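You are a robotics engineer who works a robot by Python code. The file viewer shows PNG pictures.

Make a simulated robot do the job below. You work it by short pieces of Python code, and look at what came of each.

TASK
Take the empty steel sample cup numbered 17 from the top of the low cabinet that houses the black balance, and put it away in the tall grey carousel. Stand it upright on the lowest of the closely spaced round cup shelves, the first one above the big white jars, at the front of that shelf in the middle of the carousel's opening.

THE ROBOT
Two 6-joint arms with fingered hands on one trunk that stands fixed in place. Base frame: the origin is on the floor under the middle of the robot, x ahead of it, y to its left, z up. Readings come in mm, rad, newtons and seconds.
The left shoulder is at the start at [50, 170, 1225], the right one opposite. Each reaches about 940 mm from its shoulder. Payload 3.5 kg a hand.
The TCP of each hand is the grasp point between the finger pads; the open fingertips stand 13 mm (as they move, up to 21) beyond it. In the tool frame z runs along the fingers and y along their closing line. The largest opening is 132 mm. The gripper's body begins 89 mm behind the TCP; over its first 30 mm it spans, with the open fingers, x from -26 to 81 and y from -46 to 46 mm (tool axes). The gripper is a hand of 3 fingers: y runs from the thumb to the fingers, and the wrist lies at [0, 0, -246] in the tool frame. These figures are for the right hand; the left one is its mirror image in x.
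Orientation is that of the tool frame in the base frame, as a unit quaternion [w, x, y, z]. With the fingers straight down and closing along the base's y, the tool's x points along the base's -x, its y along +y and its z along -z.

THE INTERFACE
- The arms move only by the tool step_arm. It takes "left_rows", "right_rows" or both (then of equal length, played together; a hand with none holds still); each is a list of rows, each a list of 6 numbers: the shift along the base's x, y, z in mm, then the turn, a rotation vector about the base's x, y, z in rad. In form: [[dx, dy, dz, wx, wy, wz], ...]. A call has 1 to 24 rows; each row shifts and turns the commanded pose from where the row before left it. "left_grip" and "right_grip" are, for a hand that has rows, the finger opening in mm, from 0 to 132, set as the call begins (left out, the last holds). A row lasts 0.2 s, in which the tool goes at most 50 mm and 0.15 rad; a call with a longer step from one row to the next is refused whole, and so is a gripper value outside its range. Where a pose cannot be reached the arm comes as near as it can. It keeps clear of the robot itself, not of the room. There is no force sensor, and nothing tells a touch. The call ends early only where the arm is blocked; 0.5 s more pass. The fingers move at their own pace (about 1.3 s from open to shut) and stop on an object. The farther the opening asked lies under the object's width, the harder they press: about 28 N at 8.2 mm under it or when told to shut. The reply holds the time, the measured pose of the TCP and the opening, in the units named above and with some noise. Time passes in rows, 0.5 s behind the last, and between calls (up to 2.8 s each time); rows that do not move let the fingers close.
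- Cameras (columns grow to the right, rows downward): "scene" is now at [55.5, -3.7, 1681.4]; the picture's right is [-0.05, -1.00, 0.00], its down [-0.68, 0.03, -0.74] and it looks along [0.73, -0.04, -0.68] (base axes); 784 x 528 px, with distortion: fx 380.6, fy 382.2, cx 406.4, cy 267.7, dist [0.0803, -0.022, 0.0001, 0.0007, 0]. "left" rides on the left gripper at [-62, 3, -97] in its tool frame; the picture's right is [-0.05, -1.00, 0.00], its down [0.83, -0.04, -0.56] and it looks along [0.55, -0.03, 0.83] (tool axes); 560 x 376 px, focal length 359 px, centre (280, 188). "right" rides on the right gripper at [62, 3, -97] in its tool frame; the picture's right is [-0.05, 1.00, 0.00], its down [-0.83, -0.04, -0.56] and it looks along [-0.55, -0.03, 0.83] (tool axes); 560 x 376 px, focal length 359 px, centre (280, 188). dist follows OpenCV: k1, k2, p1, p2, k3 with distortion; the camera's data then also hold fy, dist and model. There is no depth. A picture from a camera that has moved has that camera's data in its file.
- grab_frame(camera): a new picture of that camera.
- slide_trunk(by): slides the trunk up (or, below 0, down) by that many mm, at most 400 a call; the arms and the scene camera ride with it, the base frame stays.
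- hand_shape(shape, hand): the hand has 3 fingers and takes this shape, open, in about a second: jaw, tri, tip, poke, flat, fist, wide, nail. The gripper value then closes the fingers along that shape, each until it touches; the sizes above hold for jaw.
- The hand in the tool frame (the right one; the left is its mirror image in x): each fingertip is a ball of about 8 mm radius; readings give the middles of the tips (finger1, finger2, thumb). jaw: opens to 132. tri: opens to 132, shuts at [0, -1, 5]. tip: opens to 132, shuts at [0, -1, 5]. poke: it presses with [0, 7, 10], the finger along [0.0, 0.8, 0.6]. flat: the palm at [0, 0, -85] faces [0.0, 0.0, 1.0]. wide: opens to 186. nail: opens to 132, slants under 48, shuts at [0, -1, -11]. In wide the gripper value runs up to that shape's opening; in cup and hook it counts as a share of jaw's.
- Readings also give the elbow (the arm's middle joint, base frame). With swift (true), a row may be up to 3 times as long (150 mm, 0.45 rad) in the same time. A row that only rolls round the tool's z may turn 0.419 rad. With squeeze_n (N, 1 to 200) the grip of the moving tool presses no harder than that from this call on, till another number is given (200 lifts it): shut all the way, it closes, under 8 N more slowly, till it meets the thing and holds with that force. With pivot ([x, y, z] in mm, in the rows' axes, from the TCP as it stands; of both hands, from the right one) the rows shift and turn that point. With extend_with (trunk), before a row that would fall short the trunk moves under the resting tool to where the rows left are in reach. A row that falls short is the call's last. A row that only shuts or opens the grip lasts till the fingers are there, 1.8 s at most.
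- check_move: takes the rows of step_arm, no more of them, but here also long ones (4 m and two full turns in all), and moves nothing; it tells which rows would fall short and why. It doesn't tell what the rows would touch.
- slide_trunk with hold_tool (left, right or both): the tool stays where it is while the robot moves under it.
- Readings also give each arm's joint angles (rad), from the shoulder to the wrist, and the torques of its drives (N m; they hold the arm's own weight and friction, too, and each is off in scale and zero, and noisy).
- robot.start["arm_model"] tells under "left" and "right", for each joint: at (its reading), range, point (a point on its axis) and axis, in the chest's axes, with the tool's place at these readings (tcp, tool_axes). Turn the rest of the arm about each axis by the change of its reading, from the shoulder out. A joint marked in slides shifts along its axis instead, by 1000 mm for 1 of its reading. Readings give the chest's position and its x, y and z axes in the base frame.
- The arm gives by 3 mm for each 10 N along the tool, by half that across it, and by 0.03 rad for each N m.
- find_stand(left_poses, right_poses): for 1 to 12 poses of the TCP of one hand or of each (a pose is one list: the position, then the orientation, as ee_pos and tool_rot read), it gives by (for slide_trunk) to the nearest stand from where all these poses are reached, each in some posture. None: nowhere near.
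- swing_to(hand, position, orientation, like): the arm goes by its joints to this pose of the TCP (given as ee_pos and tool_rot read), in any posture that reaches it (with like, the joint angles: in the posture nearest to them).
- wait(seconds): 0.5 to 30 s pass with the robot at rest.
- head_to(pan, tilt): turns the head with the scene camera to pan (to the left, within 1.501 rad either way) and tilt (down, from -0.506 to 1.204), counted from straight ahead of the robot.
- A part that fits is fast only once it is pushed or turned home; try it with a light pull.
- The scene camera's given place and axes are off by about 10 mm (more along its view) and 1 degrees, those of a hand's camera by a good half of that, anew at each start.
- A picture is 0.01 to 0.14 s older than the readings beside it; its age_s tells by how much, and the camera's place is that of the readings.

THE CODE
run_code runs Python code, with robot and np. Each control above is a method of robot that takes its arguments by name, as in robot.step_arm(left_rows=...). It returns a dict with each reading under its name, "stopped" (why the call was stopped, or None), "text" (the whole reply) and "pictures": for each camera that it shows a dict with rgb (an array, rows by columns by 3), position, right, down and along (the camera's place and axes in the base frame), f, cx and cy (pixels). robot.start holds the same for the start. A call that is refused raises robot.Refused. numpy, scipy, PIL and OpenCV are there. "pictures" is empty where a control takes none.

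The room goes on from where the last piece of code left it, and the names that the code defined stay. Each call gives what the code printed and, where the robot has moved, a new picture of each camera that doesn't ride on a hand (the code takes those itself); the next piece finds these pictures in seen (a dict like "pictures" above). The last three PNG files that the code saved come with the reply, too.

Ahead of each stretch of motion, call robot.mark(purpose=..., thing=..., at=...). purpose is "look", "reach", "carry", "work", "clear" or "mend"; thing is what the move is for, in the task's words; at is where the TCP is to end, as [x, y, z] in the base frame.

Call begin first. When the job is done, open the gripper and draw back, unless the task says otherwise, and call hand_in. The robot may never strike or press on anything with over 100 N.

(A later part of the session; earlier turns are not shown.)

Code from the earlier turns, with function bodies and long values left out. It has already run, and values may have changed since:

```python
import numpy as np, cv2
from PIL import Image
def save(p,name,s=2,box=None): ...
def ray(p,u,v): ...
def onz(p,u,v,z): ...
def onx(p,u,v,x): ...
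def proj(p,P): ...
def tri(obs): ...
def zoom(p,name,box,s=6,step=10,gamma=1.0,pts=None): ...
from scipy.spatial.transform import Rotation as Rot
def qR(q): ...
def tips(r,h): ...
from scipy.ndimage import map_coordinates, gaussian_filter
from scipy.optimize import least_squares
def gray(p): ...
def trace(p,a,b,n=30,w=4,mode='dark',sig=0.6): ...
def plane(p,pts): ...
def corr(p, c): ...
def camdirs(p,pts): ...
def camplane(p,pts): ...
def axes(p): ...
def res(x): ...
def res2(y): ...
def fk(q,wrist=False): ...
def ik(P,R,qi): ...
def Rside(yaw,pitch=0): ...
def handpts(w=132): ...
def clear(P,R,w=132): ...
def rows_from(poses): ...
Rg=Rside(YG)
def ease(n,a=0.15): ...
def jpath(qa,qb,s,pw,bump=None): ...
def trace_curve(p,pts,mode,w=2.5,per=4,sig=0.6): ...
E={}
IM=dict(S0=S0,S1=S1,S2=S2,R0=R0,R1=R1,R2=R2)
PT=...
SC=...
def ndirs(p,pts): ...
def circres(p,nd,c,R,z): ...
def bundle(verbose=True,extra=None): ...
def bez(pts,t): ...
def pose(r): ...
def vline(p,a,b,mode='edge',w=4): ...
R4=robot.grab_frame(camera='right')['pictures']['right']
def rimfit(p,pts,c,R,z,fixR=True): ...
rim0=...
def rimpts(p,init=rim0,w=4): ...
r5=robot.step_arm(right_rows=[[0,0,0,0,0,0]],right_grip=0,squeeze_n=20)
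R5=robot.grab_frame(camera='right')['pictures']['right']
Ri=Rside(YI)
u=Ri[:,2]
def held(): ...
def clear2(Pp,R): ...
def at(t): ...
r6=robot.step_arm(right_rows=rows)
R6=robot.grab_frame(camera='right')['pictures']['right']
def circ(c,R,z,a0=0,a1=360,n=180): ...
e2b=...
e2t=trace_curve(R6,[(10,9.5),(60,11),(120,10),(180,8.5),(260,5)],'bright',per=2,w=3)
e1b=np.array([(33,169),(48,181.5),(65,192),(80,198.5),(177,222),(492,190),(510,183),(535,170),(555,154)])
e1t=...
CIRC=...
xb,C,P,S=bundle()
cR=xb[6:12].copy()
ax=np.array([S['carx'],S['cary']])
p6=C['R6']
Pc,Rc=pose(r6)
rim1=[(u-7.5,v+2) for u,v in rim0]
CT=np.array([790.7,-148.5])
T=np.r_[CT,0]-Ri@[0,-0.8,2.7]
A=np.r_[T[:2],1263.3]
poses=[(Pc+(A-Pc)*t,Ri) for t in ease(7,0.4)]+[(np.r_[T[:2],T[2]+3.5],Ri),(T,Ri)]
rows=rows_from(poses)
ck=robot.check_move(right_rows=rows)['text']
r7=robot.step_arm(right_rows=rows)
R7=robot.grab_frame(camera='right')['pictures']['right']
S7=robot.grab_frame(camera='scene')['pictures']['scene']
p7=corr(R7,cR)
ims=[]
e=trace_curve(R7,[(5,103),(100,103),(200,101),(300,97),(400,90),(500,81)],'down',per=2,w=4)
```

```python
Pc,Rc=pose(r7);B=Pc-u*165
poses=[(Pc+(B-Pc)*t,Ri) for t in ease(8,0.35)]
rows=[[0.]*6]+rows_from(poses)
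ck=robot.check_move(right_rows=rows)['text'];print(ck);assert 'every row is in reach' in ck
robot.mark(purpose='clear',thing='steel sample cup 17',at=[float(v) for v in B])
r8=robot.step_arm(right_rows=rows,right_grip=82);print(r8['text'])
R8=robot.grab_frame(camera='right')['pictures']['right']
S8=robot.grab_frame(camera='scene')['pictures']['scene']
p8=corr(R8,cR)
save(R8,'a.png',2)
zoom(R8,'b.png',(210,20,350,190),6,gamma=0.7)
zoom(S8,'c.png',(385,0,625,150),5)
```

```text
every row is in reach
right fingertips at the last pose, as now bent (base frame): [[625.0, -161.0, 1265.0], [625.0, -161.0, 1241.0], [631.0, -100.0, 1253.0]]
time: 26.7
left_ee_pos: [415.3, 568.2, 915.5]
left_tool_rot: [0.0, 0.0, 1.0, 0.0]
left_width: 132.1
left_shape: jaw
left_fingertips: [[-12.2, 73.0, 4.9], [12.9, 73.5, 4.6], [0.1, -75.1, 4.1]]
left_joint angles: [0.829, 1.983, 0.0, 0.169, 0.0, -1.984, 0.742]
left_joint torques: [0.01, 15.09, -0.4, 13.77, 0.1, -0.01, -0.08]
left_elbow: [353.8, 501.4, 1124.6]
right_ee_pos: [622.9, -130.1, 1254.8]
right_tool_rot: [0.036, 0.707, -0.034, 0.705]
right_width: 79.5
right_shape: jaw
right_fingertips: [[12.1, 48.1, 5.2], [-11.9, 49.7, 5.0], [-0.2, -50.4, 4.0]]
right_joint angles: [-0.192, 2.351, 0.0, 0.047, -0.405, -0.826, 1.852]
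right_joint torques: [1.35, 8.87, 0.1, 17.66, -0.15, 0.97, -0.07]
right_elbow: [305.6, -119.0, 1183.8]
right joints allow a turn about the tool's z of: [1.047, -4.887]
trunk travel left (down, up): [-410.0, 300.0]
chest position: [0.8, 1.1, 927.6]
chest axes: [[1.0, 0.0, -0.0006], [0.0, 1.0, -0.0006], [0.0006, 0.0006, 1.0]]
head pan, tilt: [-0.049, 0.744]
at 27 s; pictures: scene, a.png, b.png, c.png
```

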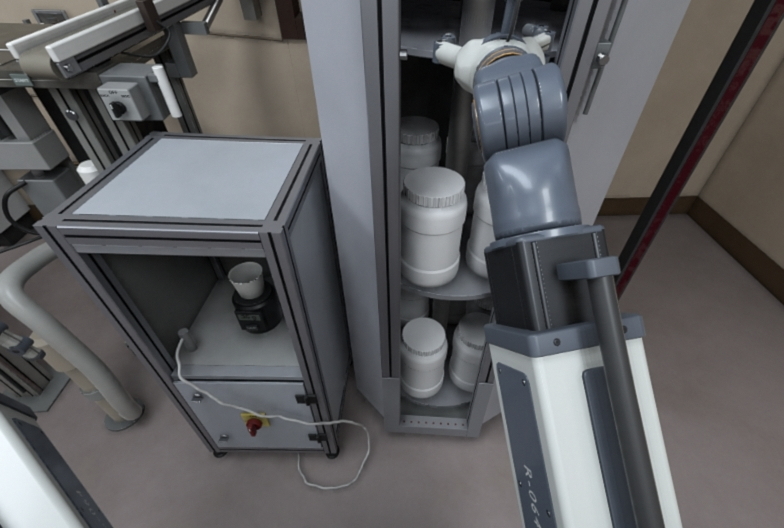

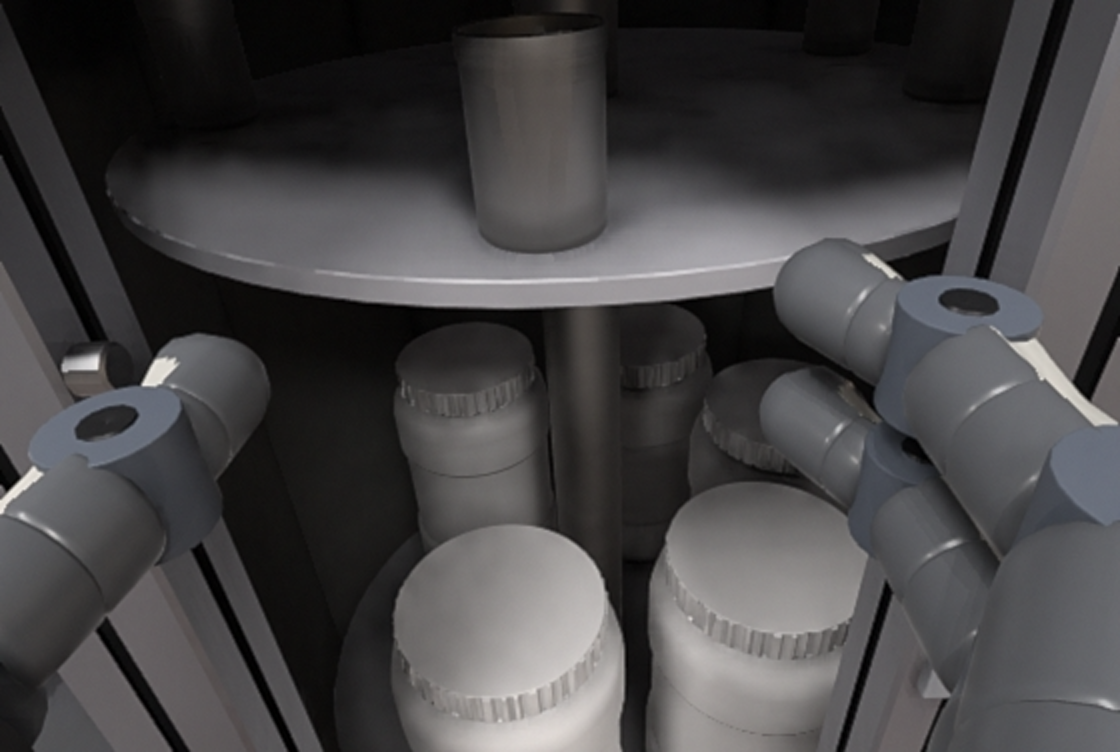

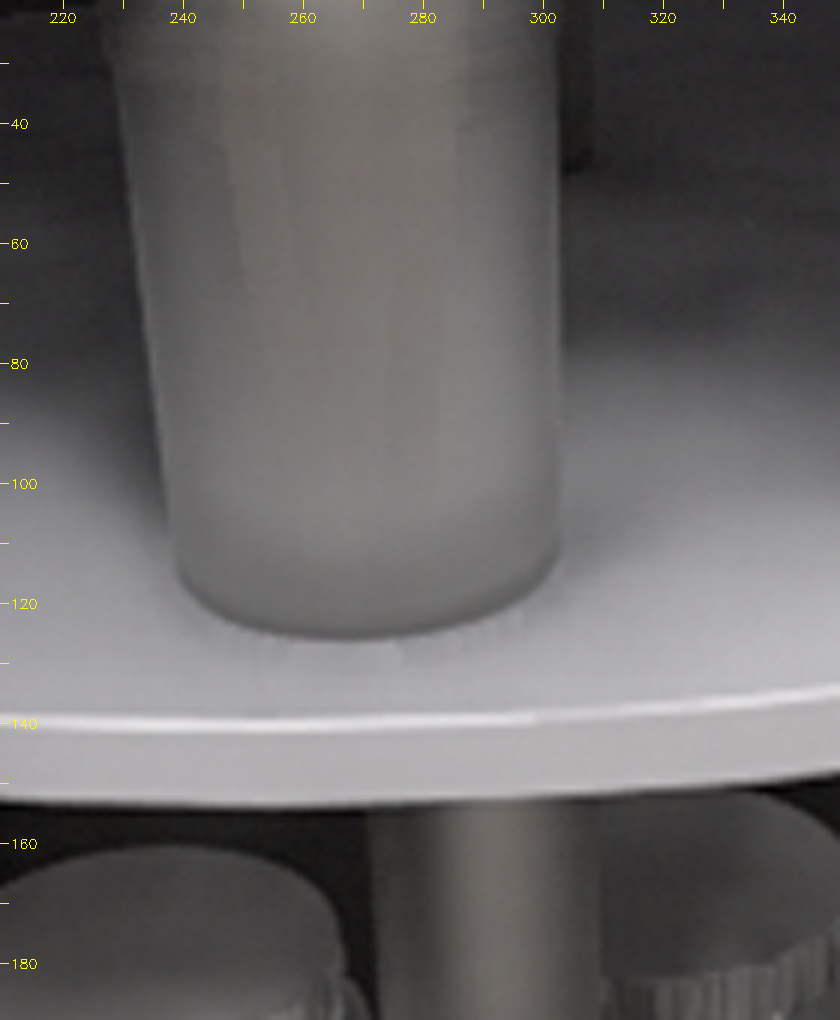

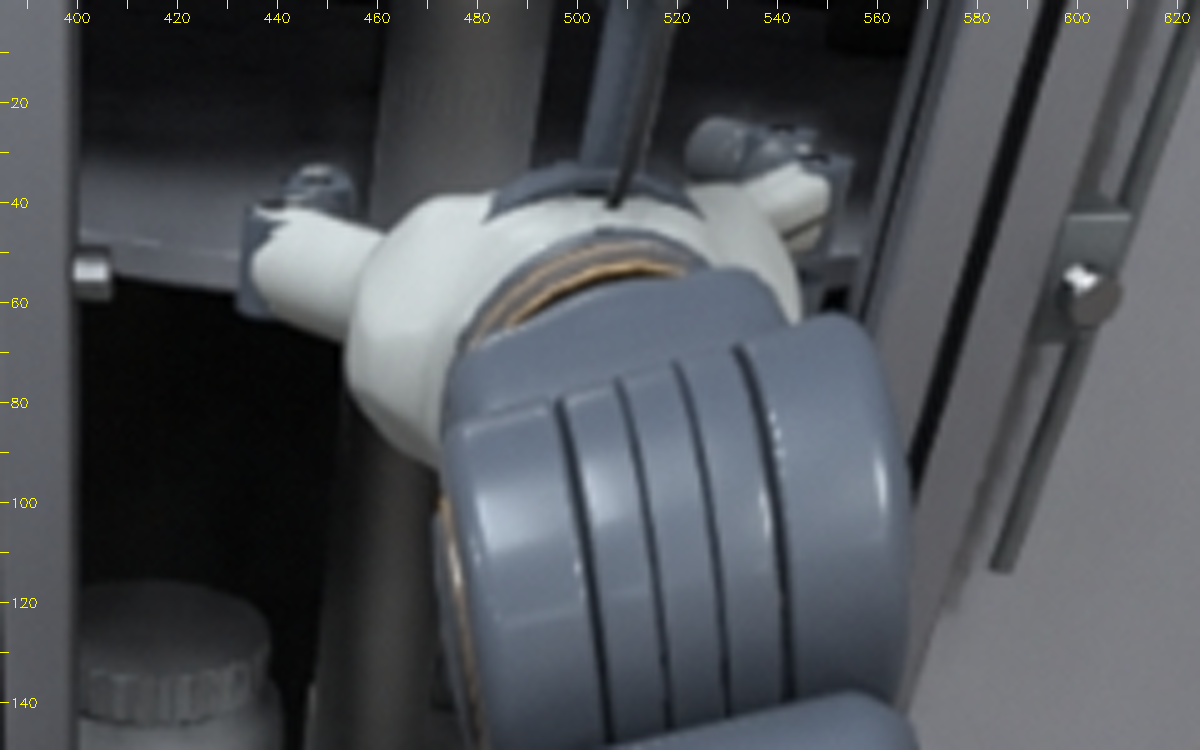

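```python
b=trace_curve(R8,[(241,118),(250,123.5),(266,126),(284,123.5),(298,117)],'up',per=3,w=3)
nd=ndirs(R8,b);so=least_squares(lambda y:circres(p8,nd,y,S['rb'],S['z1t']+1.3),CT);c=so.x
OM=(P['plLi'][:2]+P['plRi'][:2])/2;t=P['plLo'][:2]-P['plRo'][:2];t/=np.linalg.norm(t)
print('cup',c,'in from rim',S['Rs']-np.linalg.norm(c-ax),'off the middle',(c-OM)@t)
R9=robot.grab_frame(camera='right')['pictures']['right']
d=gaussian_filter(gray(R8)-gray(R9),1)[5:130,220:310];print(np.abs(d-d.mean()).max())
```

```text
cup [ 788.17 -147.93] in from rim 41.97843955243886 off the middle -1.9806437477359478
1.4876996107384624
at 27 s; pictures: none, as the robot has not moved
```

Request:
hand_in()

```text
Handed in.
```

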